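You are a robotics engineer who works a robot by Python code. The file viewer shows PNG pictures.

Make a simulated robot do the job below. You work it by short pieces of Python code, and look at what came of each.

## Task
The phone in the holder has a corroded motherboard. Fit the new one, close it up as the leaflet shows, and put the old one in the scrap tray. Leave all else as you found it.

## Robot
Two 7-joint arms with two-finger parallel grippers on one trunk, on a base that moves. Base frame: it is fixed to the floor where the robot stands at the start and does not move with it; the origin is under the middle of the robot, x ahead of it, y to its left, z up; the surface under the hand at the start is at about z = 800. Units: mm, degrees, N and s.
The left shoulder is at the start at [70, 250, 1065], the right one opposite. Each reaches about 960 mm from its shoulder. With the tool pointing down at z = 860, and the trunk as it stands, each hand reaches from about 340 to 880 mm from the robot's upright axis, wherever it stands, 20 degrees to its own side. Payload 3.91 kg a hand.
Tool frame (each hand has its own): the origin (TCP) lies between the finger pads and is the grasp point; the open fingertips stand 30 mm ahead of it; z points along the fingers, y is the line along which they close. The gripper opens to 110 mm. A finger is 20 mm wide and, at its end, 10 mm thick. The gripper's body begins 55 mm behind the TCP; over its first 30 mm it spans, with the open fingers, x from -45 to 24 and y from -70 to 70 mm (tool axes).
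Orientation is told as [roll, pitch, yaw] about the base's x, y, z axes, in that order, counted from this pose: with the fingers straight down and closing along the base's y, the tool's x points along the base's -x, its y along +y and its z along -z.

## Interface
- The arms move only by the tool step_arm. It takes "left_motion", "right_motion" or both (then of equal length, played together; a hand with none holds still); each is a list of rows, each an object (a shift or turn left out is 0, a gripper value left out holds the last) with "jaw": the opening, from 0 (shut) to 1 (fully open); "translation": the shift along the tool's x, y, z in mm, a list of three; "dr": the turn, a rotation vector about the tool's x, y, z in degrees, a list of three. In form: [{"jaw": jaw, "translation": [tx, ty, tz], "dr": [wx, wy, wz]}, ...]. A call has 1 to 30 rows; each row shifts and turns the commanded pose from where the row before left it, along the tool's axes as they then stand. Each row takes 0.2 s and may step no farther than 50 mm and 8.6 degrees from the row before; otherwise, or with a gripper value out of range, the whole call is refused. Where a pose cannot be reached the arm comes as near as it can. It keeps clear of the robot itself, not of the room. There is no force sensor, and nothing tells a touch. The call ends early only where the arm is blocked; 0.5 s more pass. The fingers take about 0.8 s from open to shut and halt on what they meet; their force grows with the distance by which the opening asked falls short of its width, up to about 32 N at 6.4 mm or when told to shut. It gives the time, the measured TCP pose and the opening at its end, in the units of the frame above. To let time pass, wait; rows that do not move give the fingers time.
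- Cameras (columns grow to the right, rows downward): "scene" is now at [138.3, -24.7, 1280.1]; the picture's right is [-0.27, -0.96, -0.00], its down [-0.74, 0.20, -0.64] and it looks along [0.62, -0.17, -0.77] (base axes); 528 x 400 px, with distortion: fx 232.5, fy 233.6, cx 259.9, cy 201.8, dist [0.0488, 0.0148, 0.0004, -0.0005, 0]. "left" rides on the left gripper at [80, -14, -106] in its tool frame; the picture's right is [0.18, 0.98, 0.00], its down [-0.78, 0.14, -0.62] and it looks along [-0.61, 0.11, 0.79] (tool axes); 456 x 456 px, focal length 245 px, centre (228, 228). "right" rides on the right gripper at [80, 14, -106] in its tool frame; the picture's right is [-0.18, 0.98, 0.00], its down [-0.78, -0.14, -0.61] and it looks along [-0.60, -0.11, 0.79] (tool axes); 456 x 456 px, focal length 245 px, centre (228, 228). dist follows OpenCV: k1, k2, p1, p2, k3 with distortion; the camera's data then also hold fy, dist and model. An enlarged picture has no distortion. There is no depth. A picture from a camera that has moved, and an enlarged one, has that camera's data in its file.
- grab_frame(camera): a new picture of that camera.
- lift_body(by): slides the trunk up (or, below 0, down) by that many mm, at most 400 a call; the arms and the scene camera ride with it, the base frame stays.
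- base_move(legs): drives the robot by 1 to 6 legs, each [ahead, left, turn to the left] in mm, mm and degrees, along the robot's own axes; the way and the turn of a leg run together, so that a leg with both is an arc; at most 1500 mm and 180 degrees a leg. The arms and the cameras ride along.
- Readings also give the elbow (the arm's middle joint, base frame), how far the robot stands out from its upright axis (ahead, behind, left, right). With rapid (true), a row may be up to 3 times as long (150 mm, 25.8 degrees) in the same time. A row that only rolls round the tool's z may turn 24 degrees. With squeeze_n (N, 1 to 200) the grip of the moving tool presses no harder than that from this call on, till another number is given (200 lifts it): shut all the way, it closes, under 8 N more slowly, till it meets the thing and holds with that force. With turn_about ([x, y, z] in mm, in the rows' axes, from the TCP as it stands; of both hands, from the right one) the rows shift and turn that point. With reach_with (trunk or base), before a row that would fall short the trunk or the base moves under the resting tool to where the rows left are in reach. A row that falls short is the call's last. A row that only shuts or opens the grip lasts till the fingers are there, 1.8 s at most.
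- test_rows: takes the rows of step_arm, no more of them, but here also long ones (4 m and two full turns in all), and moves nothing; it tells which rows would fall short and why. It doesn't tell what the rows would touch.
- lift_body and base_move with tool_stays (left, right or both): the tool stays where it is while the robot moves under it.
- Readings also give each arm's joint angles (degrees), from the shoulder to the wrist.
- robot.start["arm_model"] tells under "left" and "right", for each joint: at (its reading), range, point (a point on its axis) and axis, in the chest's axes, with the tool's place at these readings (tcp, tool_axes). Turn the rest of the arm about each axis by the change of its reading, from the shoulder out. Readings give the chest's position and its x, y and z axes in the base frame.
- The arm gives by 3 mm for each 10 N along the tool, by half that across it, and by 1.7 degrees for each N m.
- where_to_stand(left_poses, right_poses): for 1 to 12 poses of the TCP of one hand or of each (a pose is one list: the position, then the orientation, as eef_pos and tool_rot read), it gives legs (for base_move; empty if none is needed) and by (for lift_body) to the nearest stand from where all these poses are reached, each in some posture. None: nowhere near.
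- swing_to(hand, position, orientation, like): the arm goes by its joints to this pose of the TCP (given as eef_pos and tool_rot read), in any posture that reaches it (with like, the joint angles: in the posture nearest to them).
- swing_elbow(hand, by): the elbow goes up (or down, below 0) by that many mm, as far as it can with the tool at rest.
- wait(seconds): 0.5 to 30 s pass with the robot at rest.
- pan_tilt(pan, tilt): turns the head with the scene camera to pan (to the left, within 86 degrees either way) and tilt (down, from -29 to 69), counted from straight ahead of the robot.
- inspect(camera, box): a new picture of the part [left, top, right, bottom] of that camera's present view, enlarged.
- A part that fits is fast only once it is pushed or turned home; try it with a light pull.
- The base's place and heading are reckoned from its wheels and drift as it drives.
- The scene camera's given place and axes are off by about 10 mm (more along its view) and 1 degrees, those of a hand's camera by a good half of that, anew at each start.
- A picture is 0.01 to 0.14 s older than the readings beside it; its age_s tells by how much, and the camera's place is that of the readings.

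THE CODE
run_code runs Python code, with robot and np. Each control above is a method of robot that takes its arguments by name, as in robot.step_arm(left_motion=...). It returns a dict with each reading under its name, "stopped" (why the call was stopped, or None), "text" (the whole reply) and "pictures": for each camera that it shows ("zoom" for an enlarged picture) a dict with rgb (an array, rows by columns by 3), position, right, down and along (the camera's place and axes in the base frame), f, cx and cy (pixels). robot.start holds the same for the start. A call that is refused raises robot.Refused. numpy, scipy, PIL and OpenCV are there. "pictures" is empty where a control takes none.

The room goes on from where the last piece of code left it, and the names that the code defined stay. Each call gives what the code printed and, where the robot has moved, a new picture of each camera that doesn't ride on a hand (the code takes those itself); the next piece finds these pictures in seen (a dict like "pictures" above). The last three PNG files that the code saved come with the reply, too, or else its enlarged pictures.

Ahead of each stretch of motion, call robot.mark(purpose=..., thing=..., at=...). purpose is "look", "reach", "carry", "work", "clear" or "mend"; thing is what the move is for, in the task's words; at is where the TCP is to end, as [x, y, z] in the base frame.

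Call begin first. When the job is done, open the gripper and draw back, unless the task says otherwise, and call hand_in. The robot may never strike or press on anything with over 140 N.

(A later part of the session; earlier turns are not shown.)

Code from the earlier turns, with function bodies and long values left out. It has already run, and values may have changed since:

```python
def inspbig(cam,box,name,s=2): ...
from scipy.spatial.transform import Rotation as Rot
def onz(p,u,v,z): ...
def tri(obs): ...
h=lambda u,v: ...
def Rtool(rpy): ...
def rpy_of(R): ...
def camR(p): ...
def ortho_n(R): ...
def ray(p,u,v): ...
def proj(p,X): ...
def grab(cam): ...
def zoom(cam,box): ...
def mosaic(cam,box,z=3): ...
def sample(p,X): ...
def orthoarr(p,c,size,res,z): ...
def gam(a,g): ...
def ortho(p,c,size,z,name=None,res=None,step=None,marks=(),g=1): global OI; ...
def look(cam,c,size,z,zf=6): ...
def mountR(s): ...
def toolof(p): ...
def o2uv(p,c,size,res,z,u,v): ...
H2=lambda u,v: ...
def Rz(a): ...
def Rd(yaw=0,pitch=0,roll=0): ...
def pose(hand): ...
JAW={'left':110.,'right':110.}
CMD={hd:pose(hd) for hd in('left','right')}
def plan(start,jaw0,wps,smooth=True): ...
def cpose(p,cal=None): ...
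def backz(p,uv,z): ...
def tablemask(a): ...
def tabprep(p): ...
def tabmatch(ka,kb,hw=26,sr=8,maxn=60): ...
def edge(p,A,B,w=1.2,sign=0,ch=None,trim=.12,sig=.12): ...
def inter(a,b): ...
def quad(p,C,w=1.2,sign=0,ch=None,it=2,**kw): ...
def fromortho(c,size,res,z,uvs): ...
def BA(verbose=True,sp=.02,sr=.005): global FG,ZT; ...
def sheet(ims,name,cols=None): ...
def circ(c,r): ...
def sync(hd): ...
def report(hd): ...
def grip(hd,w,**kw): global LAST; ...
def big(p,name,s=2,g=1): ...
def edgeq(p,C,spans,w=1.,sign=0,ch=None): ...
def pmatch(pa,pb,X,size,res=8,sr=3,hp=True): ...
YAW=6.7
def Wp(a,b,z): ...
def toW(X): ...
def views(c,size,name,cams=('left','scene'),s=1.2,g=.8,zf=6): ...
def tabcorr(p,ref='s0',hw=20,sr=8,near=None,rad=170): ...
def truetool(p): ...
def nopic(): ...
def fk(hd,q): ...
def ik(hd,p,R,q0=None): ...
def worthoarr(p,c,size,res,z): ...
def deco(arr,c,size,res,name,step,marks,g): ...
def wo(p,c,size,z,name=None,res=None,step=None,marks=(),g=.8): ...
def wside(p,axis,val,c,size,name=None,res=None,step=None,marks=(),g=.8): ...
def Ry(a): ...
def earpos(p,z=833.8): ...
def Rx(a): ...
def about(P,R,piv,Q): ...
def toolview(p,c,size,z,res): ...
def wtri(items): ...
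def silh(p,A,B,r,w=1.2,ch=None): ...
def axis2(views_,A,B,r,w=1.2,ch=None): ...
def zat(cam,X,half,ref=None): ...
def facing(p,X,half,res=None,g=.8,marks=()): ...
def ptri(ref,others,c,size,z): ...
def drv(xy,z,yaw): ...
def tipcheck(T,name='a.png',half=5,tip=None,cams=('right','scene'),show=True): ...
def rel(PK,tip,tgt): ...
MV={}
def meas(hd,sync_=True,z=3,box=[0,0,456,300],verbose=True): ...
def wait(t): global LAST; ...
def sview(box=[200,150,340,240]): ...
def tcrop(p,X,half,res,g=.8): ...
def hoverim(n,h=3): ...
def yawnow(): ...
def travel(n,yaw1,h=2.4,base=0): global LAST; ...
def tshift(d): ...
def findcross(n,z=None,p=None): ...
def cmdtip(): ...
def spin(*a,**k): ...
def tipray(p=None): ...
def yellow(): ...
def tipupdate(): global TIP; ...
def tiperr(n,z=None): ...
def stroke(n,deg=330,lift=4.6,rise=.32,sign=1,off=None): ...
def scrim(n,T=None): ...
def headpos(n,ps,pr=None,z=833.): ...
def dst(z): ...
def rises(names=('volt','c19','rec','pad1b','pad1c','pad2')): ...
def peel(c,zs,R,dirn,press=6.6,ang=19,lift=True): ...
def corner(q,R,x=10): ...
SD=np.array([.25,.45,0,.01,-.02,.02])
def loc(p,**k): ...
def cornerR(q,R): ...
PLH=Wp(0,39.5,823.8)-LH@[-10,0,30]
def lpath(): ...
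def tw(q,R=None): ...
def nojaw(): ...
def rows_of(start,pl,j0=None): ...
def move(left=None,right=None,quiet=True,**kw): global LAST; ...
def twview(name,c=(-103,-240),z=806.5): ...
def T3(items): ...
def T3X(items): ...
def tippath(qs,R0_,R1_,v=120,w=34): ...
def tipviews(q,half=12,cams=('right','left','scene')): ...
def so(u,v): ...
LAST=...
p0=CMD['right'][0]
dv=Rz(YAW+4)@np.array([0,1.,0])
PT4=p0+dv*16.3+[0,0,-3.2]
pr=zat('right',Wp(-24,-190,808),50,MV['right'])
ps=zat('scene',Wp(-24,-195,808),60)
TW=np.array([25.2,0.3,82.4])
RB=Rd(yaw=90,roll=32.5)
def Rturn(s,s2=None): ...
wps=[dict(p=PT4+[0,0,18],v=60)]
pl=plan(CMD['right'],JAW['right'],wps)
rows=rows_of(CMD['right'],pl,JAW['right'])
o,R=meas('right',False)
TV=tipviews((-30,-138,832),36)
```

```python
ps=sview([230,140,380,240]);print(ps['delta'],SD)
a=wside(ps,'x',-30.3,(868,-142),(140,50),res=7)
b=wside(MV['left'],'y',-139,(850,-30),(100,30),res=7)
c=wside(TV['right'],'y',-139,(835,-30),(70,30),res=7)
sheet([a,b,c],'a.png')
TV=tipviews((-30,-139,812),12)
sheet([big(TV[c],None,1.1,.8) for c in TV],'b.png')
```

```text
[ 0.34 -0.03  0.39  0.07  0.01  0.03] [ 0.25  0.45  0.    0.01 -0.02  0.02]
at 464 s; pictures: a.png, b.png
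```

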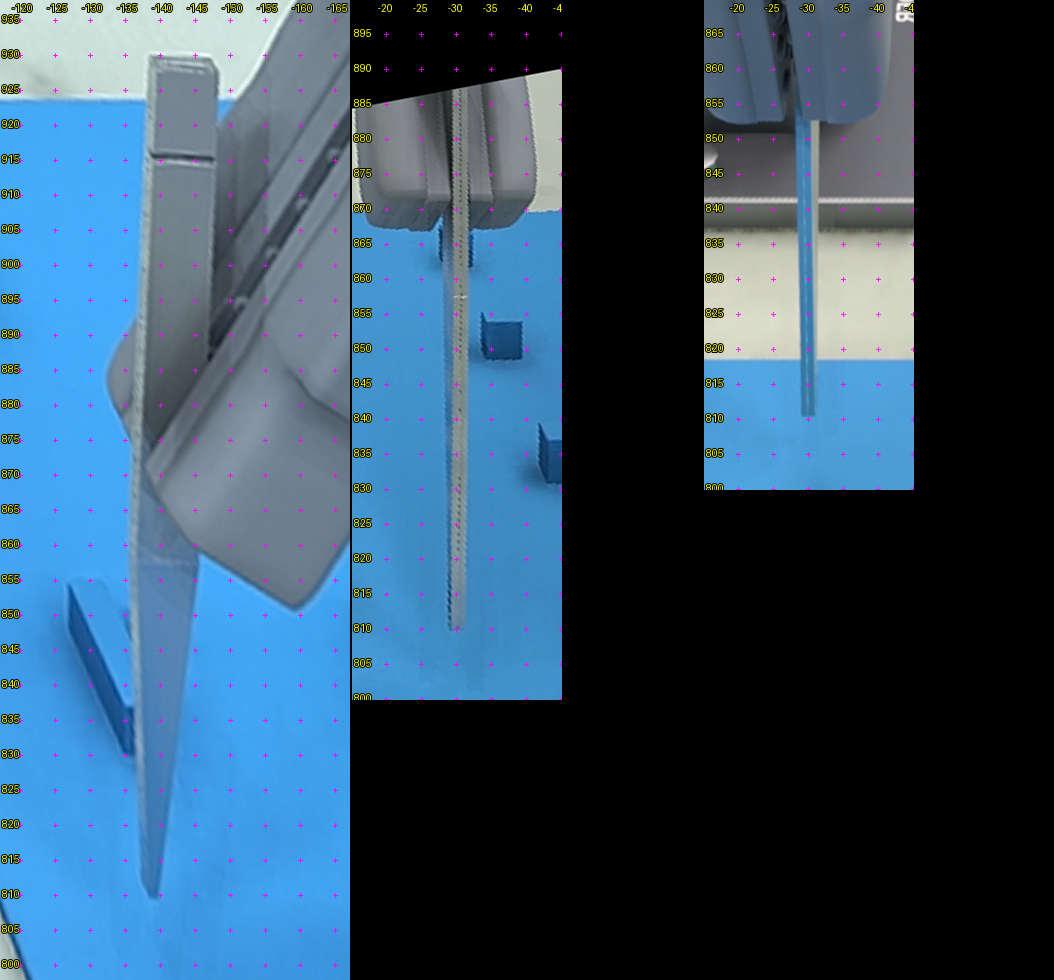

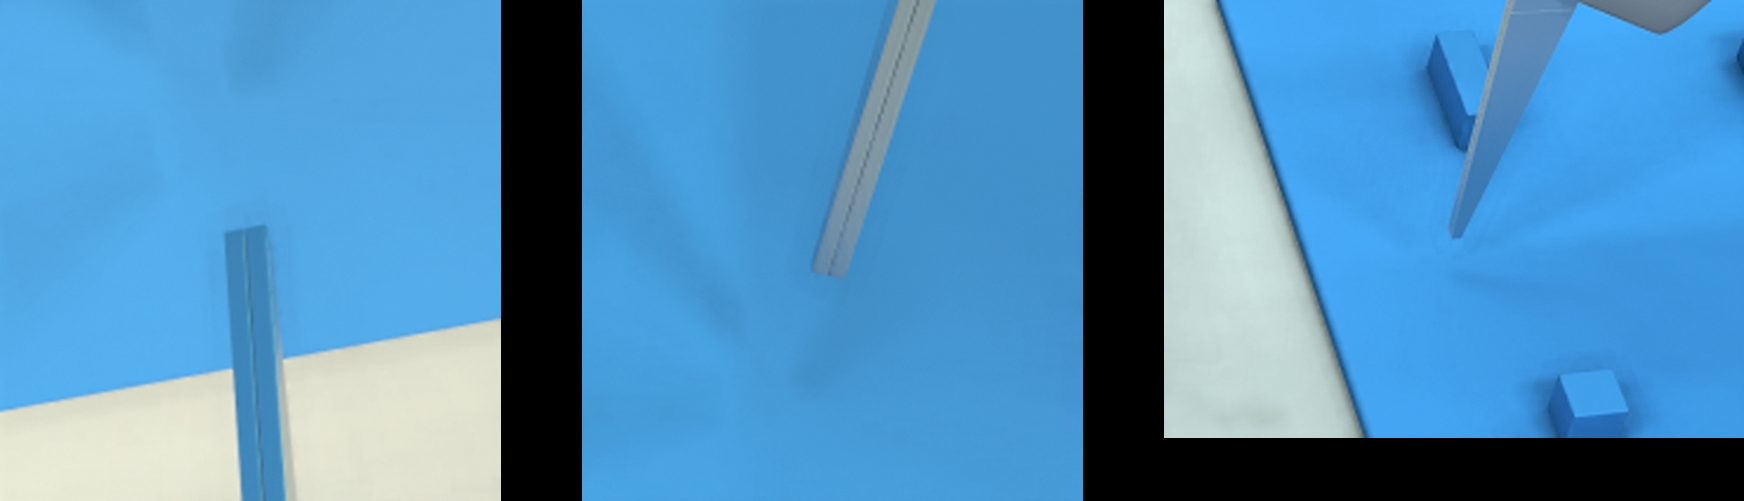

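```python
TW=np.array([25.0,0.2,82.2])
w=tw((-30,-138,803.0),RB)
robot.mark(purpose='work',thing='tweezers',at=w['p'].tolist())
move(right=[dict(**w,v=20)])
o,R=meas('right',False);print('tip',toW(o+R@TW));t0=LAST['time_s']
grip('right',5.5);print(LAST['time_s']-t0)
ps=sview([230,140,380,240])
TV=tipviews((-30,-139,803),12)
nopic();wside(ps,'x',-30.3,(865,-142),(140,50),'a.png',res=7)
sheet([big(TV[c],None,1.1,.8) for c in TV]+[wo(TV['right'],(-30,-138),(20,20),801.6,res=25)],'b.png',2)
```

```text
meas right [ -30.43 -162.15  885.8 ] err [-0.63 -1.06  0.04] [-0.45 -0.24 -0.01]
tip [ -30.27 -139.71  802.86]
right at [ 511.22 -391.39  884.68] rpy [ -0.06 -32.12  96.59] err [-1.27 -0.23 -1.08] [-0.37 -0.1  -0.15] | read-cam [ 0.03 -0.5   0.09] w 5.0 q [108, 56, -115, 114, -59, 54, 127]
1.1000000000000227
at 466 s; pictures: scene, z.png, a.png, b.png
```

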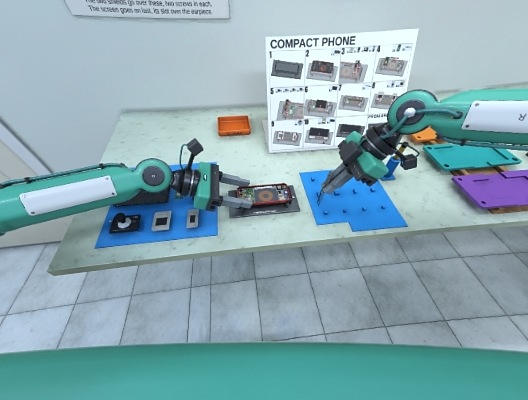

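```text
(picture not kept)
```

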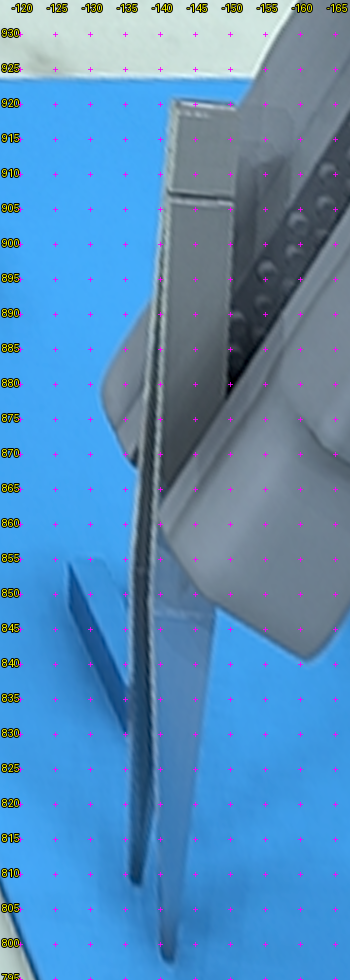

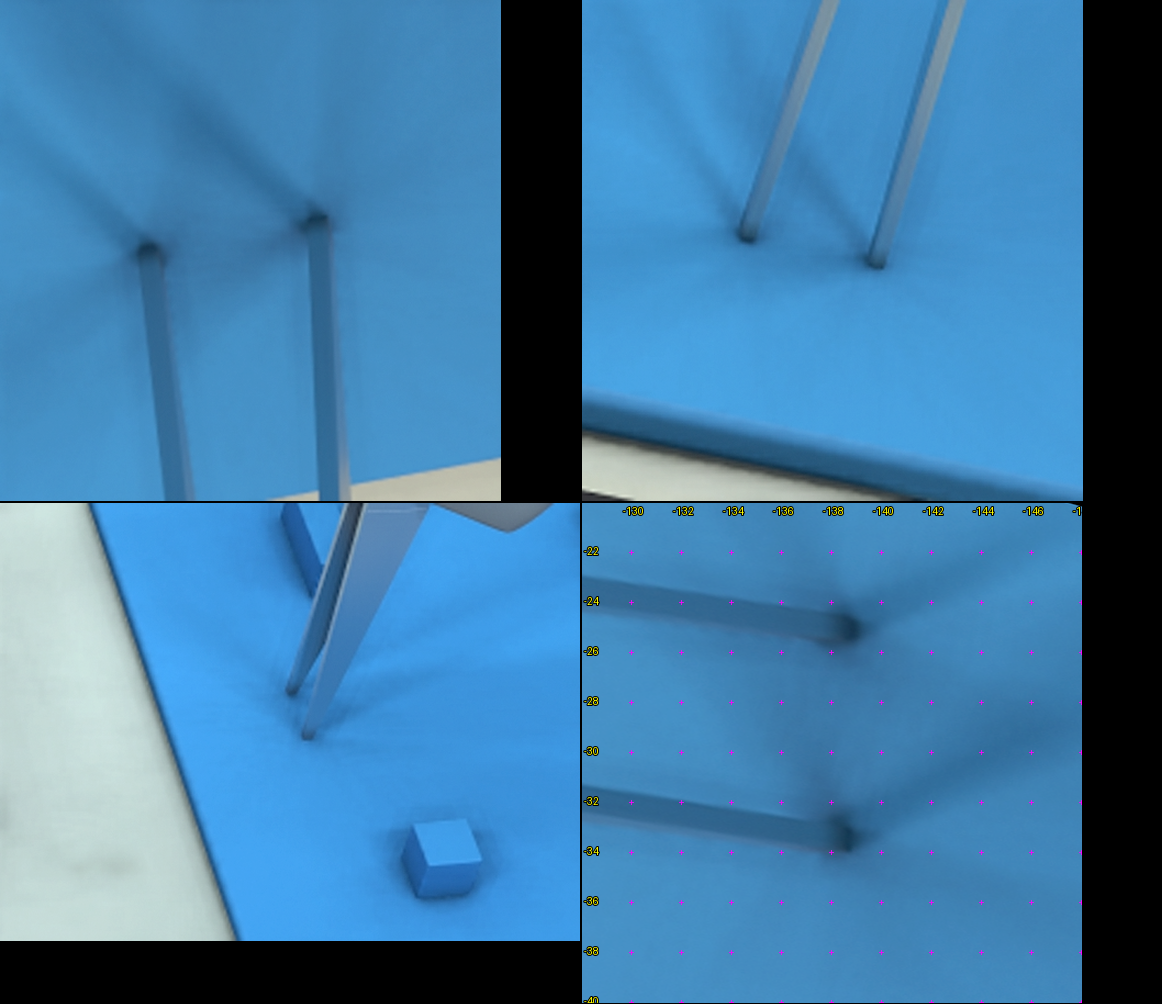

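```python
psA=ps;t0=LAST['time_s'];wait(0.6);print(t0,LAST['time_s'])
psB=sview([230,140,380,240])
grip('right',0.7,squeeze_n=10);print(LAST['time_s'])
psC=sview([230,140,380,240]);o,R=meas('right',False);print('tip',toW(o+R@TW))
TV=tipviews((-30,-139,803),12)
nopic();sheet([wside(q,'x',-30.3,(865,-142),(140,50),res=7) for q in (psA,psB,psC)],'a.png')
sheet([big(TV[c],None,1.1,.8) for c in TV]+[wo(TV['right'],(-30,-138),(20,20),801.6,res=25)],'b.png',2)
```

```text
465.8 466.4
right at [ 511.09 -391.57  884.82] rpy [ -0.02 -32.15  96.56] err [-1.41 -0.42 -0.94] [-0.35 -0.05 -0.15] | read-cam [ 0.07 -0.62  0.05] w 1.1 q [108, 56, -115, 114, -59, 55, 127]
467.0
meas right [ -30.13 -162.42  885.49] err [-0.33 -1.34 -0.27] [-0.37 -0.06 -0.01]
tip [ -30.24 -139.87  802.59]
at 467 s; pictures: scene, z.png, a.png, b.png
```

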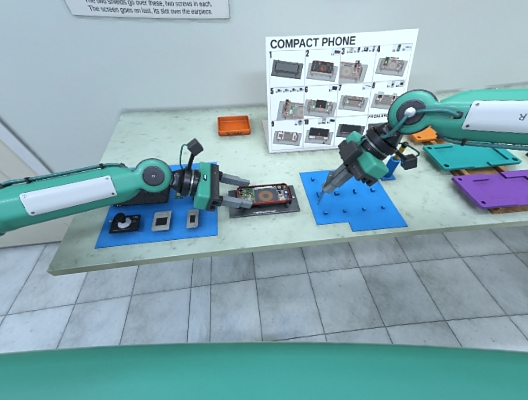

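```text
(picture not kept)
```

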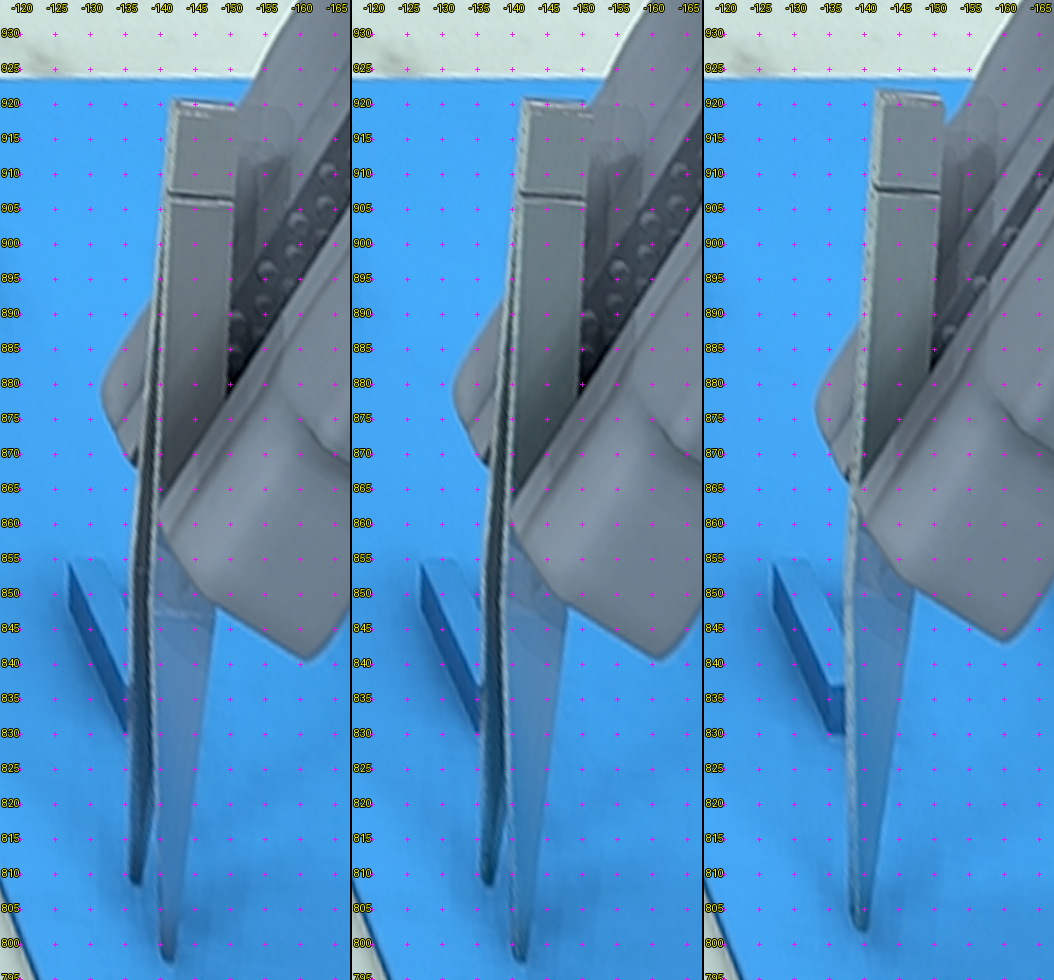

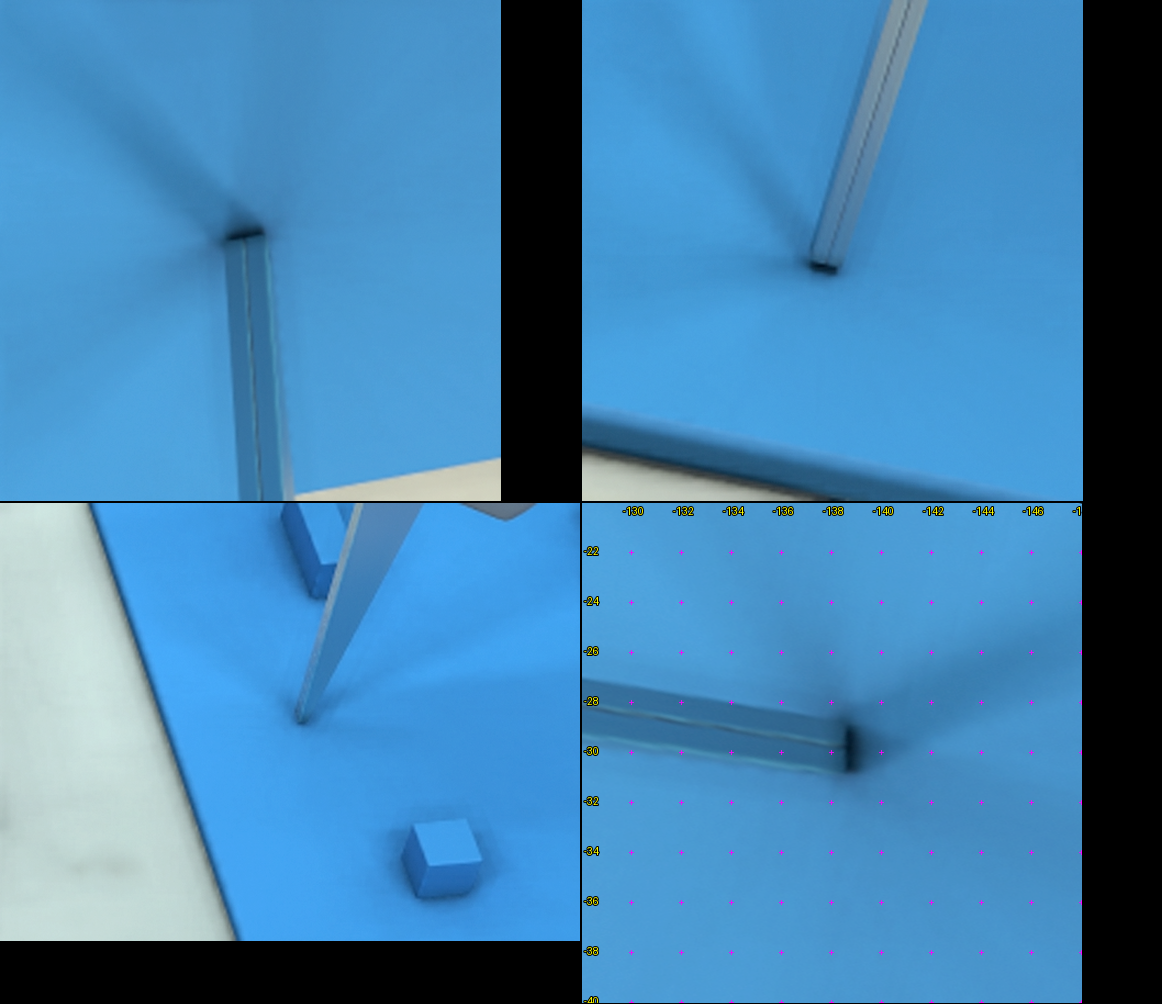

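```python
TW=R.T@(Wp(-29.9,-139.1,801.8)-o);print(TW)
RB=Rd(yaw=90,roll=30.8)
wps=[dict(**tw((-29,-136,835),RB),v=100),dict(**tw((-22,-105,852),RB)),dict(**tw((14,30,850),RB)),dict(**tw((17.2,45.4,841),RB),v=70),dict(**tw((17.2,45.4,832),RB),v=30)]
pl=plan(CMD['right'],JAW['right'],wps);print(robot.test_rows(right_motion=rows_of(CMD['right'],pl,JAW['right']))['text'][:300])
robot.mark(purpose='reach',thing='camera module',at=wps[-1]['p'].tolist())
move(right=wps)
o,R=meas('right',False);print('tip',toW(o+R@TW),LAST['right_joint angles'],LAST['right_width'])
oL,RLm=meas('left',False)
def twsheet(q,name='a.png',half=7):
    global TV
    TV=tipviews(q,half+2);TV['scene']['delta']=MV['scene']['delta']
    ims=[facing(TV[c],Wp(*q),half,res=30,marks=[Wp(*q)])[0] for c in TV];sheet(ims,name)
ps=sview([200,140,340,240])
tq=toW(o+R@TW);nopic();twsheet(tq);big(grab('right'),'b.png',1.5);big(grab('left'),'c.png',1.5)
```

```text
[24.76 -0.14 83.28]
every row is in reach
meas right [ 17.28  23.9  915.19] err [ 0.22 -0.13 -1.03] [-0.27 -0.2  -0.09]
tip [ 17.74  44.87 830.87] [109.1, 28.8, -111.5, 105.2, -59.8, 47.6, 146.1] 1.1
meas left [  0.25  62.93 845.32] err [ 0.25 -0.27  0.59] [-0.31 -0.17 -0.06]
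at 470 s; pictures: scene, a.png, b.png, c.png
```

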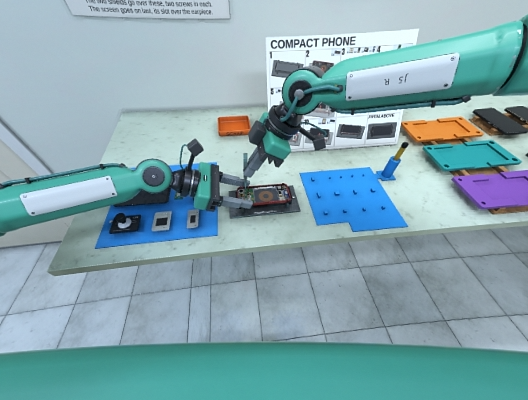

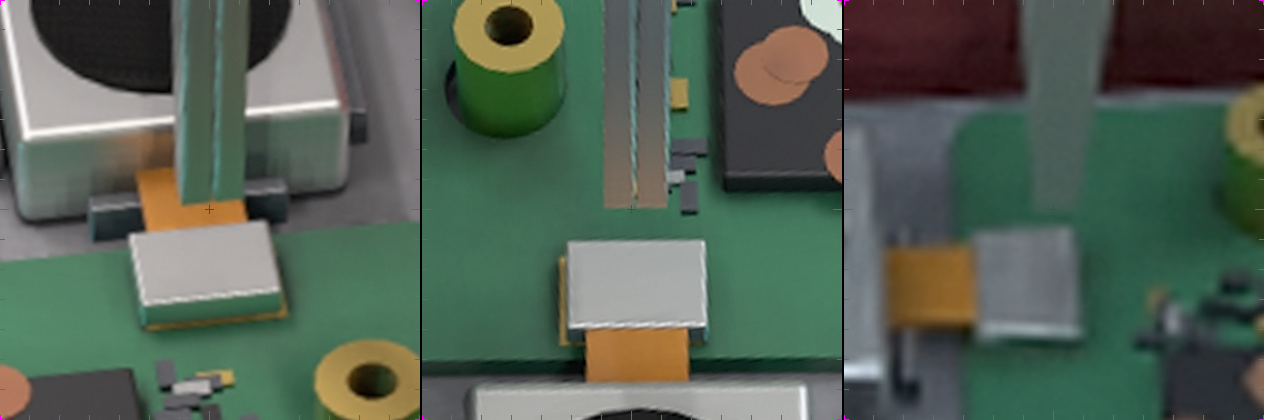

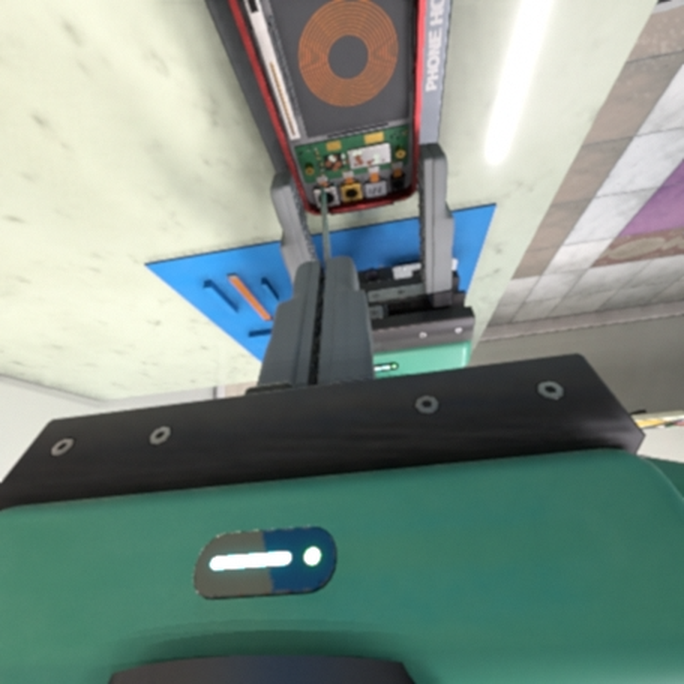

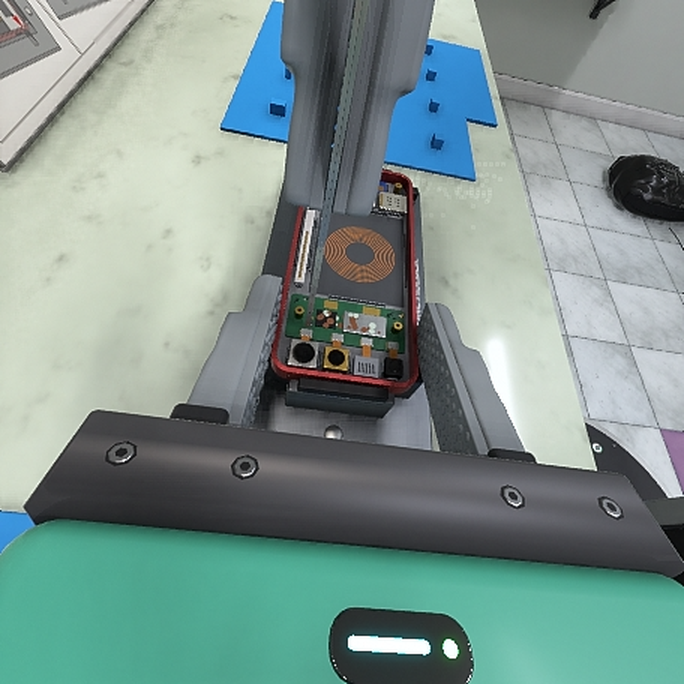

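```python
def picks(q,pts,half=7):
    ob=[]
    for c,uv in pts.items():
        ob.append(facing(TV[c],Wp(*q),half,res=30)[1](*uv))
    X,r=tri(ob);return toW(X),r
print('con',picks(tq,dict(right=(205,262),left=(215,284))),picks(tq,dict(right=(205,262),left=(215,284),scene=(183,279))))
# tip centre: shift the seen edges by the tip's half width
print('tip',picks(tq,dict(right=(213,202-16),left=(215,207-19))),picks(tq,dict(right=(213,202-16),left=(215,207-19),scene=(211,200))))
```

```text
con (array([ 17.64,  45.75, 827.51]), array([0.07, 0.07])) (array([ 17.65,  45.75, 827.54]), array([0.07, 0.09, 0.03]))
tip (array([ 17.7 ,  44.75, 832.08]), array([0.14, 0.14])) (array([ 17.61,  44.79, 831.86]), array([0.28, 0.14, 0.26]))
at 470 s; pictures: none, as the robot has not moved
```

```python
TW=R.T@(Wp(17.65,44.8,832.0)-o);print(TW)
CON={1:(17.65,45.75),2:(4.3,45.75),3:(-8.55,45.75),4:(-20.0,45.75)}
def shift(hd,d,**k):
    return dict(p=CMD[hd][0]+Rz(YAW)@np.array(d,float),**k)
w=shift('right',(-.3,1.1,-3.7),v=12)
robot.mark(purpose='reach',thing='camera module',at=w['p'].tolist())
move(right=[w])
o,R=meas('right',False);tq=toW(o+R@TW);print('tip',tq)
nopic();twsheet(tq)
```

```text
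[24.25 -0.05 82.27]
meas right [ 16.5   25.08 911.17] err [-0.26 -0.05 -1.34] [-0.33 -0.21 -0.07]
tip [ 16.89  45.9  827.96]
at 471 s; pictures: scene, z.png, a.png
```

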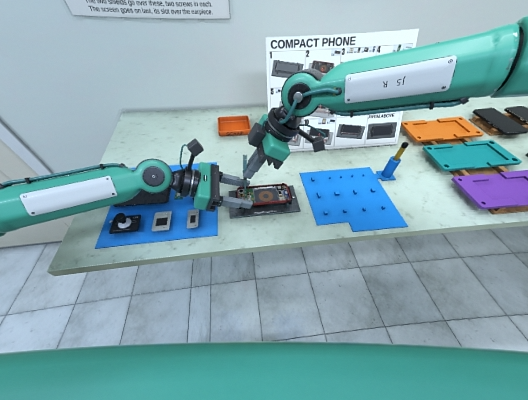

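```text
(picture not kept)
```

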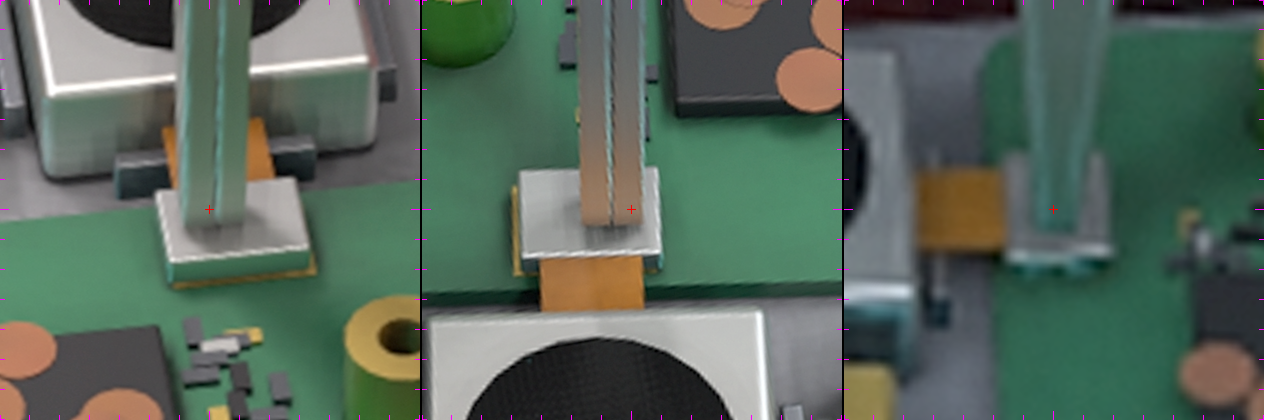

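```python
robot.mark(purpose='reach',thing='camera module',at=CMD['right'][0].tolist())
grip('right',5.9)
nopic();twsheet((17.4,45.75,827.3))
ps=sview([200,140,340,240]);wside(ps,'x',17,(890,45),(140,50),'b.png',res=6)
```

```text
right at [ 535.54 -199.06  910.13] rpy [ -0.11 -30.38  96.65] err [-1.47  1.73 -2.38] [-0.41 -0.15 -0.1 ] | read-cam [ 1.01 -0.73 -0.56] w 6.3 q [109, 29, -112, 105, -60, 47, 146]
at 476 s; pictures: scene, z.png, a.png, b.png
```

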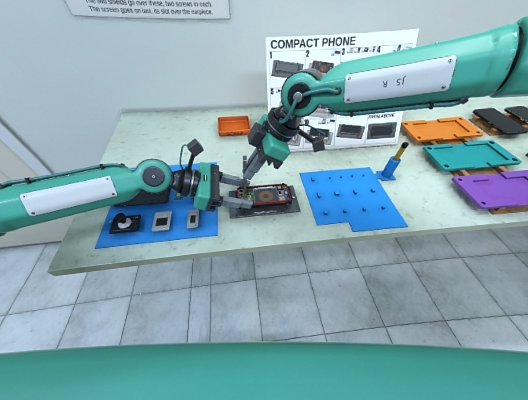

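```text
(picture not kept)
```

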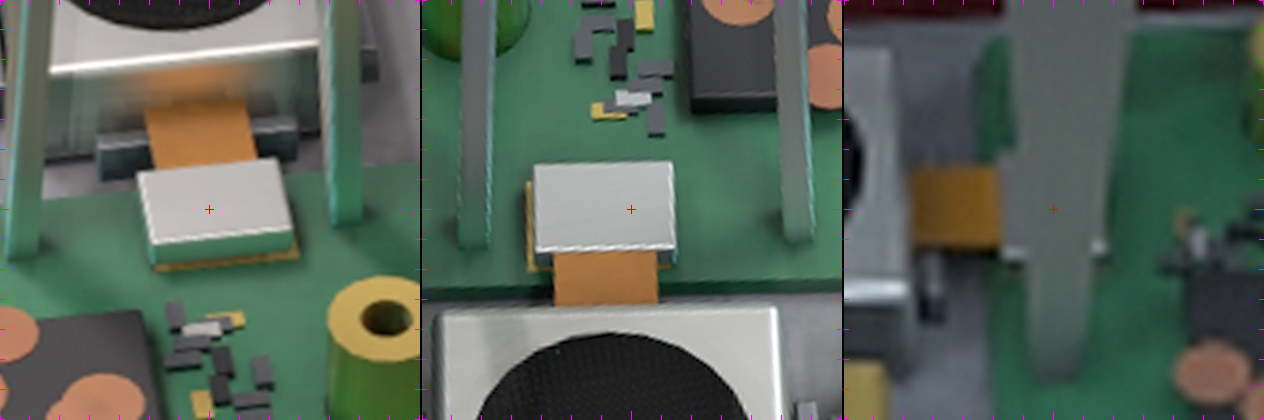

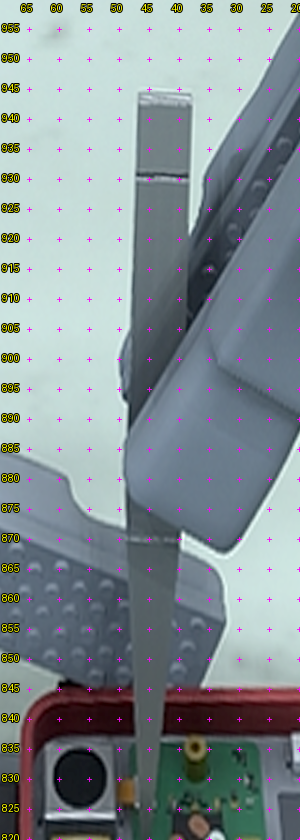

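```python
grip('right',0.7,squeeze_n=10)
o,R=meas('right',False);oL,RLm=meas('left',False)
nopic();twsheet((17.4,45.75,827.3))
```

```text
right at [ 535.41 -199.78  910.28] rpy [ -0.06 -30.36  96.62] err [-1.6   1.01 -2.23] [-0.43 -0.1  -0.11] | read-cam [ 1.04 -0.71 -0.51] w 1.4 q [109, 29, -112, 105, -60, 47, 146]
meas right [ 16.4   24.67 911.53] err [-0.37 -0.46 -0.98] [-0.35 -0.1  -0.06]
meas left [  0.27  63.05 845.31] err [ 0.27 -0.16  0.58] [-0.33 -0.15 -0.05]
at 477 s; pictures: scene, z.png, a.png
```

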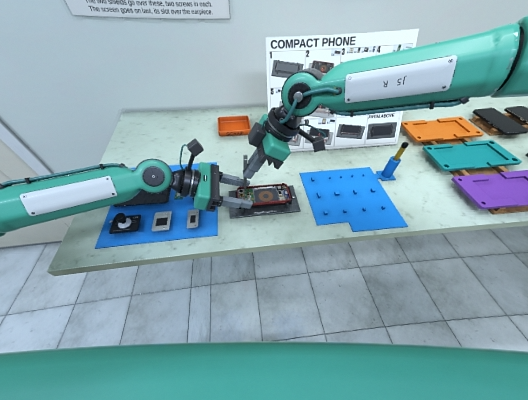

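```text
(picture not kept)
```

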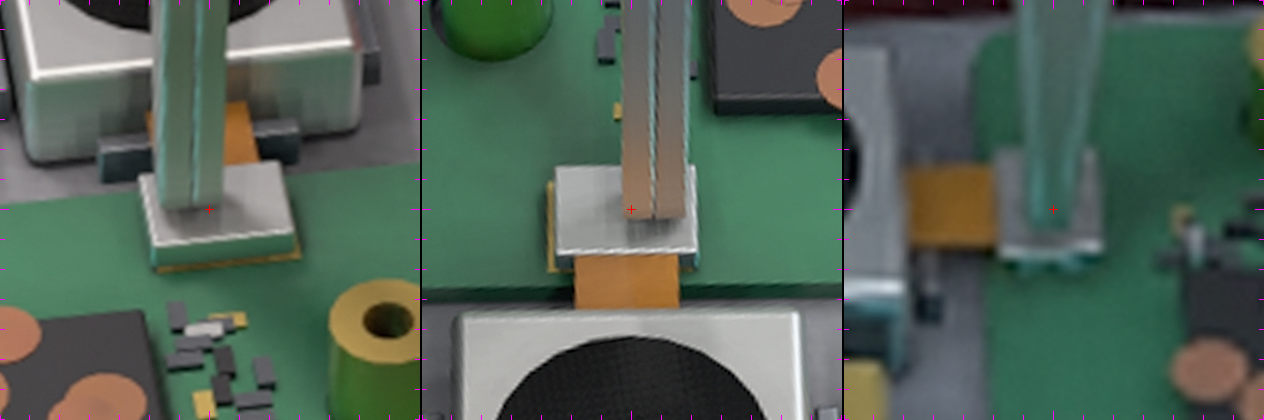

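```python
w=shift('right',(1.1,0.2,0),t=.2)
robot.mark(purpose='mend',thing='camera module',at=w['p'].tolist())
move(right=[w]);t0=LAST['time_s']
grip('right',5.2,squeeze_n=1.5);print(LAST['time_s']-t0)
o,R=meas('right',False);oL,RLm=meas('left',False)
nopic();twsheet((17.4,45.75,827.3))
```

```text
right at [ 537.15 -198.92  910.93] rpy [ -0.03 -30.44  96.62] err [-0.93  1.54 -1.58] [-0.36 -0.07 -0.09] | read-cam [ 0.   -2.47 -0.86] w 4.7 q [109, 29, -112, 105, -60, 48, 146]
0.8999999999999773
meas right [ 17.68  24.94 911.23] err [-0.18 -0.39 -1.28] [-0.39 -0.05 -0.09]
meas left [  0.27  63.07 845.3 ] err [ 0.27 -0.14  0.57] [-0.33 -0.15 -0.06]
at 479 s; pictures: scene, z.png, a.png
```

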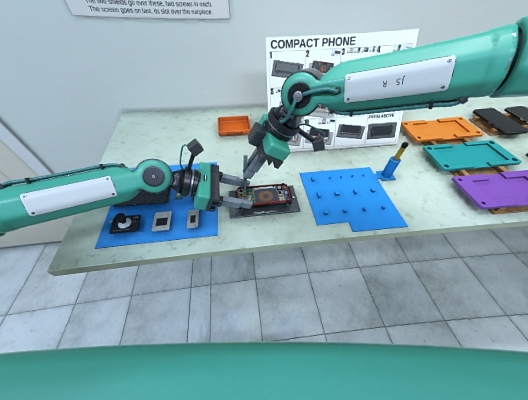

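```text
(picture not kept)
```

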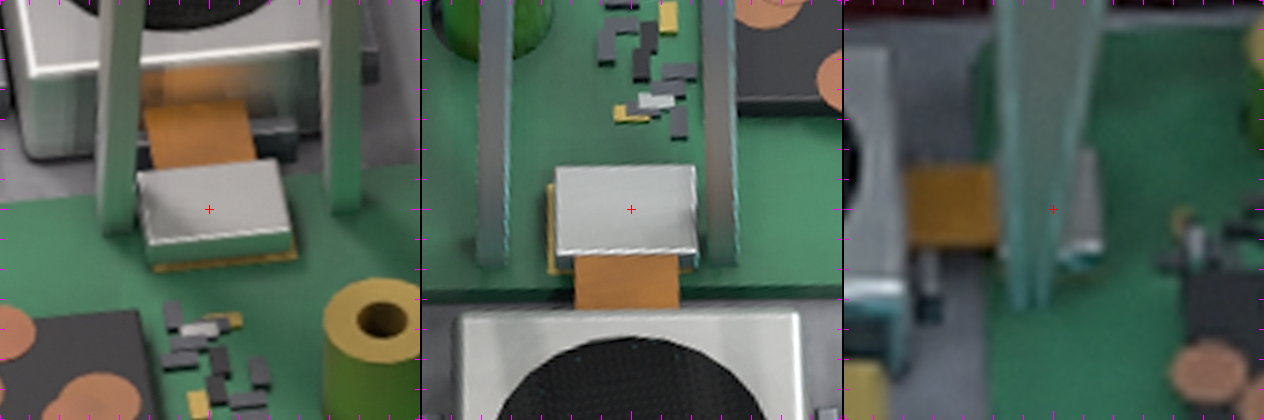

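```python
t0=LAST['time_s']
robot.mark(purpose='reach',thing='camera module',at=CMD['right'][0].tolist())
grip('right',0.7,squeeze_n=1.5);print(LAST['time_s']-t0)
o,R=meas('right',False);oL,RLm=meas('left',False)
nopic();twsheet((17.4,45.75,827.3))
```

```text
right at [ 536.87 -200.06  910.73] rpy [  0.07 -30.63  96.62] err [-1.22  0.4  -1.78] [-0.17  0.04 -0.05] | read-cam [ 0.29 -1.24 -0.56] w 3.3 q [109, 29, -112, 105, -60, 47, 146]
0.8999999999999773
meas right [ 17.8   25.02 911.28] err [-0.06 -0.31 -1.23] [-0.12  0.04 -0.07]
meas left [  0.27  63.07 845.29] err [ 0.27 -0.14  0.56] [-0.34 -0.16 -0.05]
at 479 s; pictures: scene, z.png, a.png
```

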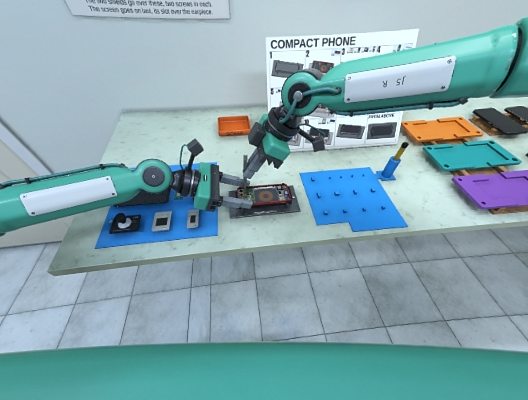

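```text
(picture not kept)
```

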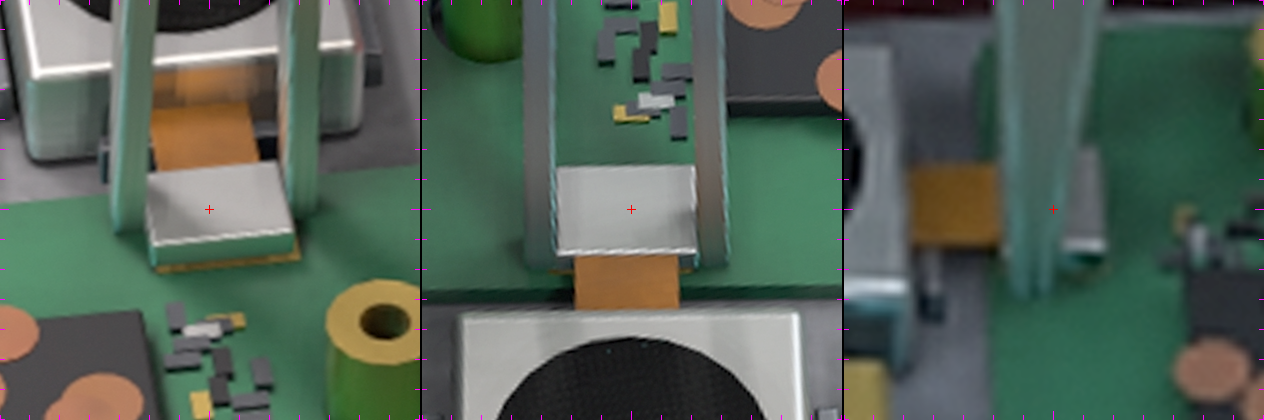

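```python
w=shift('right',(0,0,5),v=8)
robot.mark(purpose='work',thing='camera module',at=w['p'].tolist())
move(right=[dict(p=CMD['right'][0],t=.4),w],squeeze_n=10)
o,R=meas('right',False);oL,RLm=meas('left',False);print(LAST['right_width'])
nopic();twsheet((17.4,49,830),half=11)
```

```text
meas right [ 17.58  24.91 916.69] err [-0.29 -0.42 -0.82] [-0.34 -0.1  -0.02]
meas left [  0.28  63.05 845.3 ] err [ 0.28 -0.15  0.58] [-0.34 -0.15 -0.04]
3.5
at 481 s; pictures: scene, z.png, a.png
```

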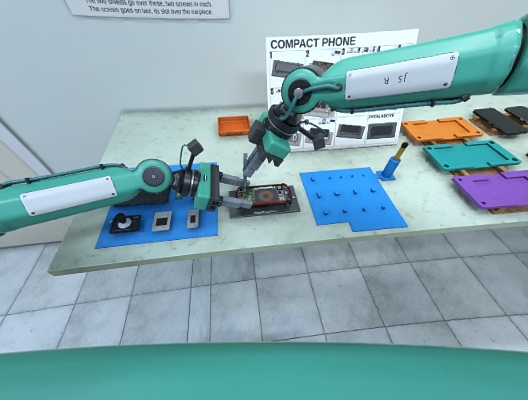

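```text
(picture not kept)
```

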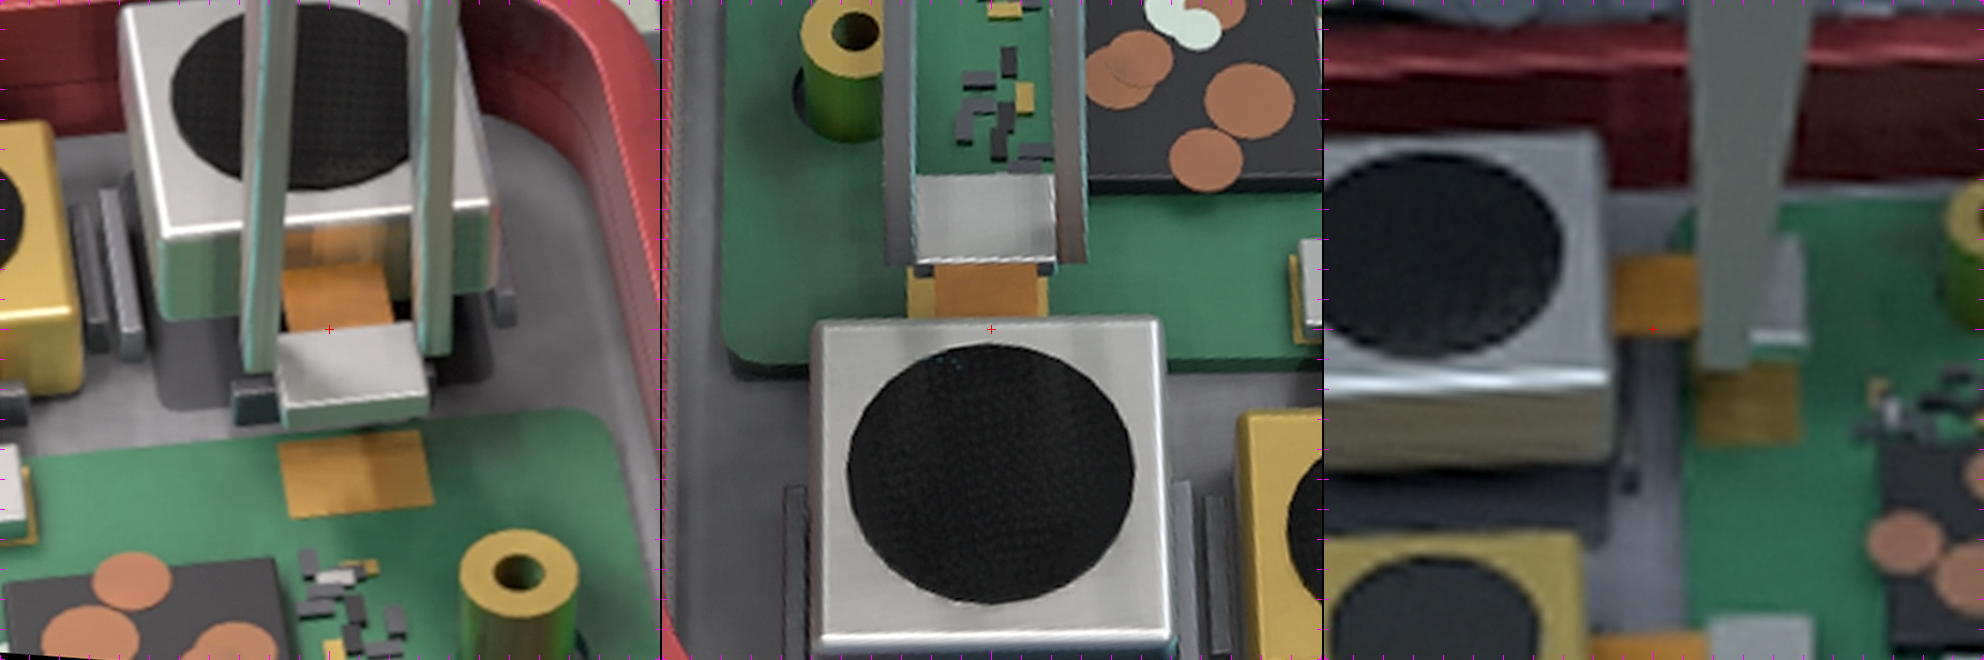

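```python
LG=Rd(yaw=90,roll=-55)
oL,RLm=meas('left',False);offL=CMD['left'][0]-oL;print(toW(CMD['left'][0]),toW(PLH),toW(CMD['left'][0]+CMD['left'][1]@[-10,0,30]))
wR=shift('right',(0,0,17),v=25)
tgt=cornerR((17.6,59.5,848.0),LG)
pL=CMD['left'][0]
wl=[dict(p=pL+[0,0,1],jaw=70,t=.3),dict(p=pL+Rz(YAW)@[0,6,16],jaw=70,v=60),dict(p=tgt,R=LG,jaw=21,v=45)]
robot.mark(purpose='reach',thing='camera module',at=tgt.tolist())
move(left=wl,right=[wR])
o,R=meas('right',False);oL,RLm=meas('left',False);print(LAST['right_width'],LAST['left_width'],'corner',toW(oL+RLm@[-10,0,30]))
ps=sview([200,140,340,240])
nopic();twsheet((17.6,53,849),half=13)
```

```text
meas left [  0.27  63.07 845.31] err [ 0.27 -0.14  0.59] [-0.34 -0.15 -0.04]
[ -0.    63.21 844.73] [ -0.    63.21 844.73] [ -0.   39.5 823.8]
meas right [ 17.87  25.02 933.73] err [ 0.01 -0.31 -0.78] [-0.35 -0.08 -0.03]
meas left [ 18.1   78.92 874.16] err [0.5  0.59 0.76] [-0.06  0.07  0.04]
3.5 28.1 corner [ 18.08  60.06 848.78]
at 483 s; pictures: scene, z.png
```

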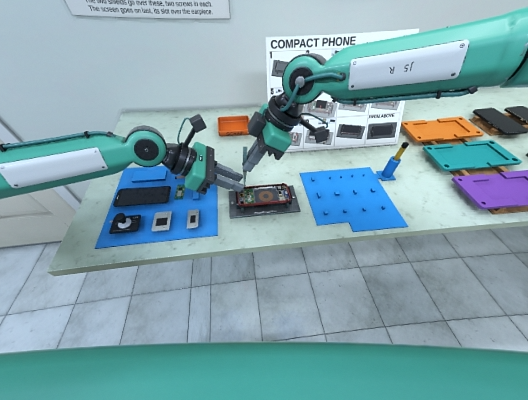

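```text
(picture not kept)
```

```python
def twsheet(q,name='a.png',half=7):
    global TV
    TV=tipviews(q,half+2);TV['scene']['delta']=MV['scene']['delta']
    res=min(30,280/half)
    ims=[facing(TV[c],Wp(*q),half,res=res,marks=[Wp(*q)])[0] for c in TV];sheet(ims,name)
twsheet((17.6,55,851),half=24)
print(LAST['text'][:400])
```

```text
time_s: 483.1
left_eef_pos: [532.8, -146.7, 873.5]
left_tool_rot: [0.1, 55.0, 96.7]
left_width: 28.1
left_joint angles: [75.4, 48.9, -84.6, 114.8, 102.8, -37.5, 150.2]
left_elbow: [338.5, 334.6, 994.3]
right_eef_pos: [538.1, -200.8, 933.0]
right_tool_rot: [-0.2, -30.4, 96.6]
right_width: 3.5
right_joint angles: [110.4, 28.9, -110.2, 104.8, -58.4, 49.4, 146.2]
right_elbow: [407.1, -629.4, 1185.7]
l
at 483 s; pictures: a.png
```

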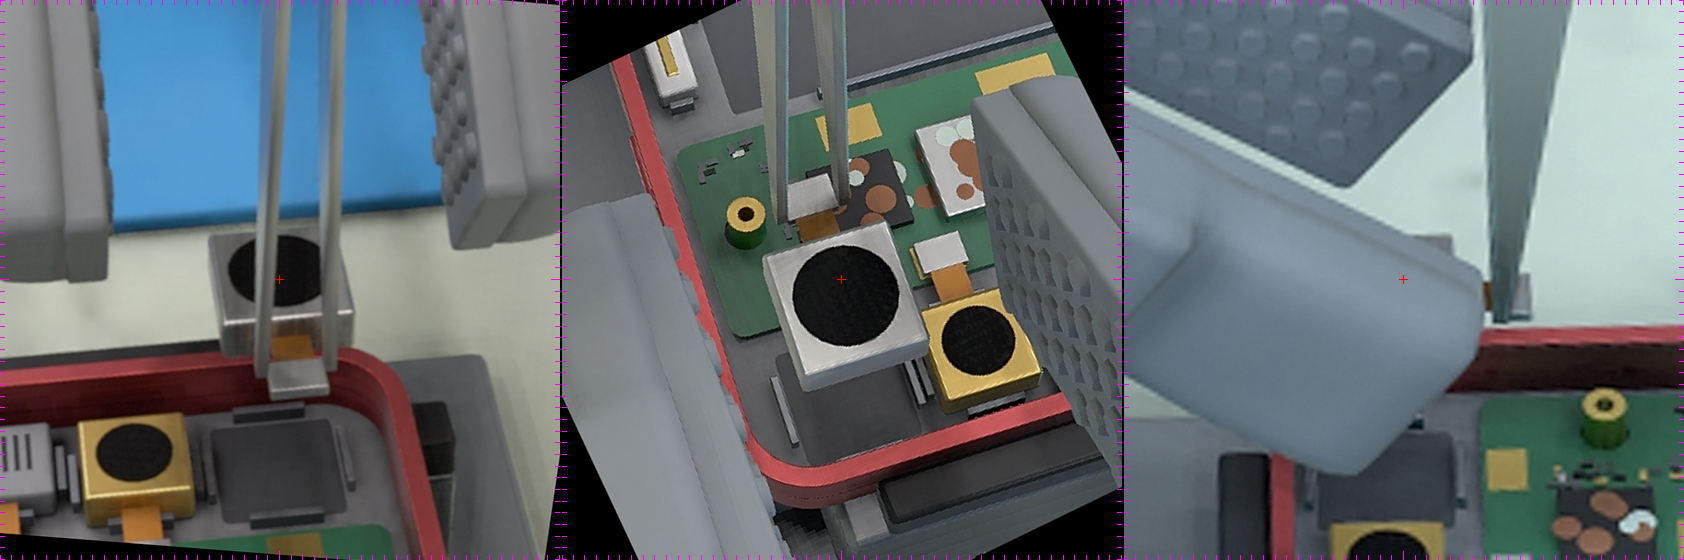

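```python
def picks(q,pts,half=7):
    ob=[];res=min(30,280/half)
    for c,uv in pts.items():
        ob.append(facing(TV[c],Wp(*q),half,res=res)[1](*uv))
    X,r=tri(ob);return toW(X).round(2),r.round(2)
q=(17.6,55,851)
for r_,l_ in [((208,235),(364,339)),((333,224),(241,374)),((352,316),(203,257)),((222,326),(326,223))]:
    print(picks(q,dict(right=r_,left=l_),24))
print('far pad corner',picks(q,dict(right=(457,248),scene=(224,187)),24))
```

```text
(array([ 12.28,  62.18, 850.35]), array([0.09, 0.09]))
(array([ 23.27,  62.04, 850.54]), array([0.01, 0.01]))
(array([ 23.19,  50.6 , 850.16]), array([0.04, 0.04]))
(array([ 12.07,  50.8 , 850.17]), array([0.09, 0.09]))
far pad corner (array([ 33.6 ,  59.94, 847.37]), array([0.93, 0.93]))
at 483 s; pictures: none, as the robot has not moved
```

```python
w=shift('left',(-.4,-3.6,-1.7),v=15)
robot.mark(purpose='reach',thing='camera module',at=w['p'].tolist())
move(left=[w]);print(LAST['left_width'])
oL,RLm=meas('left',False);print('corner',toW(oL+RLm@[-10,0,30]))
grip('left',0,squeeze_n=15)
o,R=meas('right',False);oL,RLm=meas('left',False);print(LAST['right_width'])
nopic();twsheet((17.6,53,850),half=13)
```

```text
20.7
meas left [ 16.74  74.54 872.38] err [-0.46 -0.2   0.68] [ 0.36  0.13 -0.01]
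corner [ 16.68  55.86 846.86]
left at [ 531.1  -152.49  871.6 ] rpy [-0.35 54.81 96.45] err [-0.56 -1.02 -0.1 ] [ 0.21 -0.18  0.04] | read-cam [-0.45 -0.65  1.04] w 11.0 q [76, 48, -85, 115, 102, -37, 152]
meas right [ 17.77  25.28 933.62] err [-0.09 -0.05 -0.89] [-0.26 -0.02 -0.  ]
meas left [ 16.76  74.28 872.58] err [-0.44 -0.46  0.88] [ 0.21 -0.2   0.02]
3.5
at 486 s; pictures: scene, z.png, a.png
```

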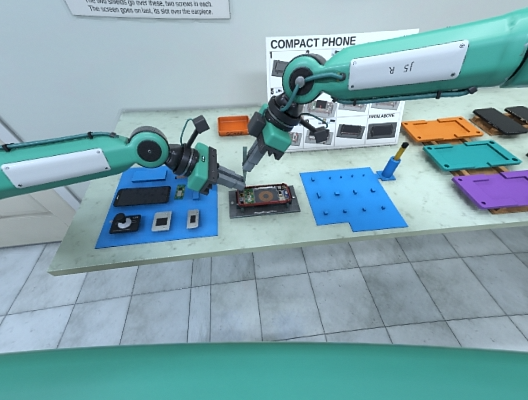

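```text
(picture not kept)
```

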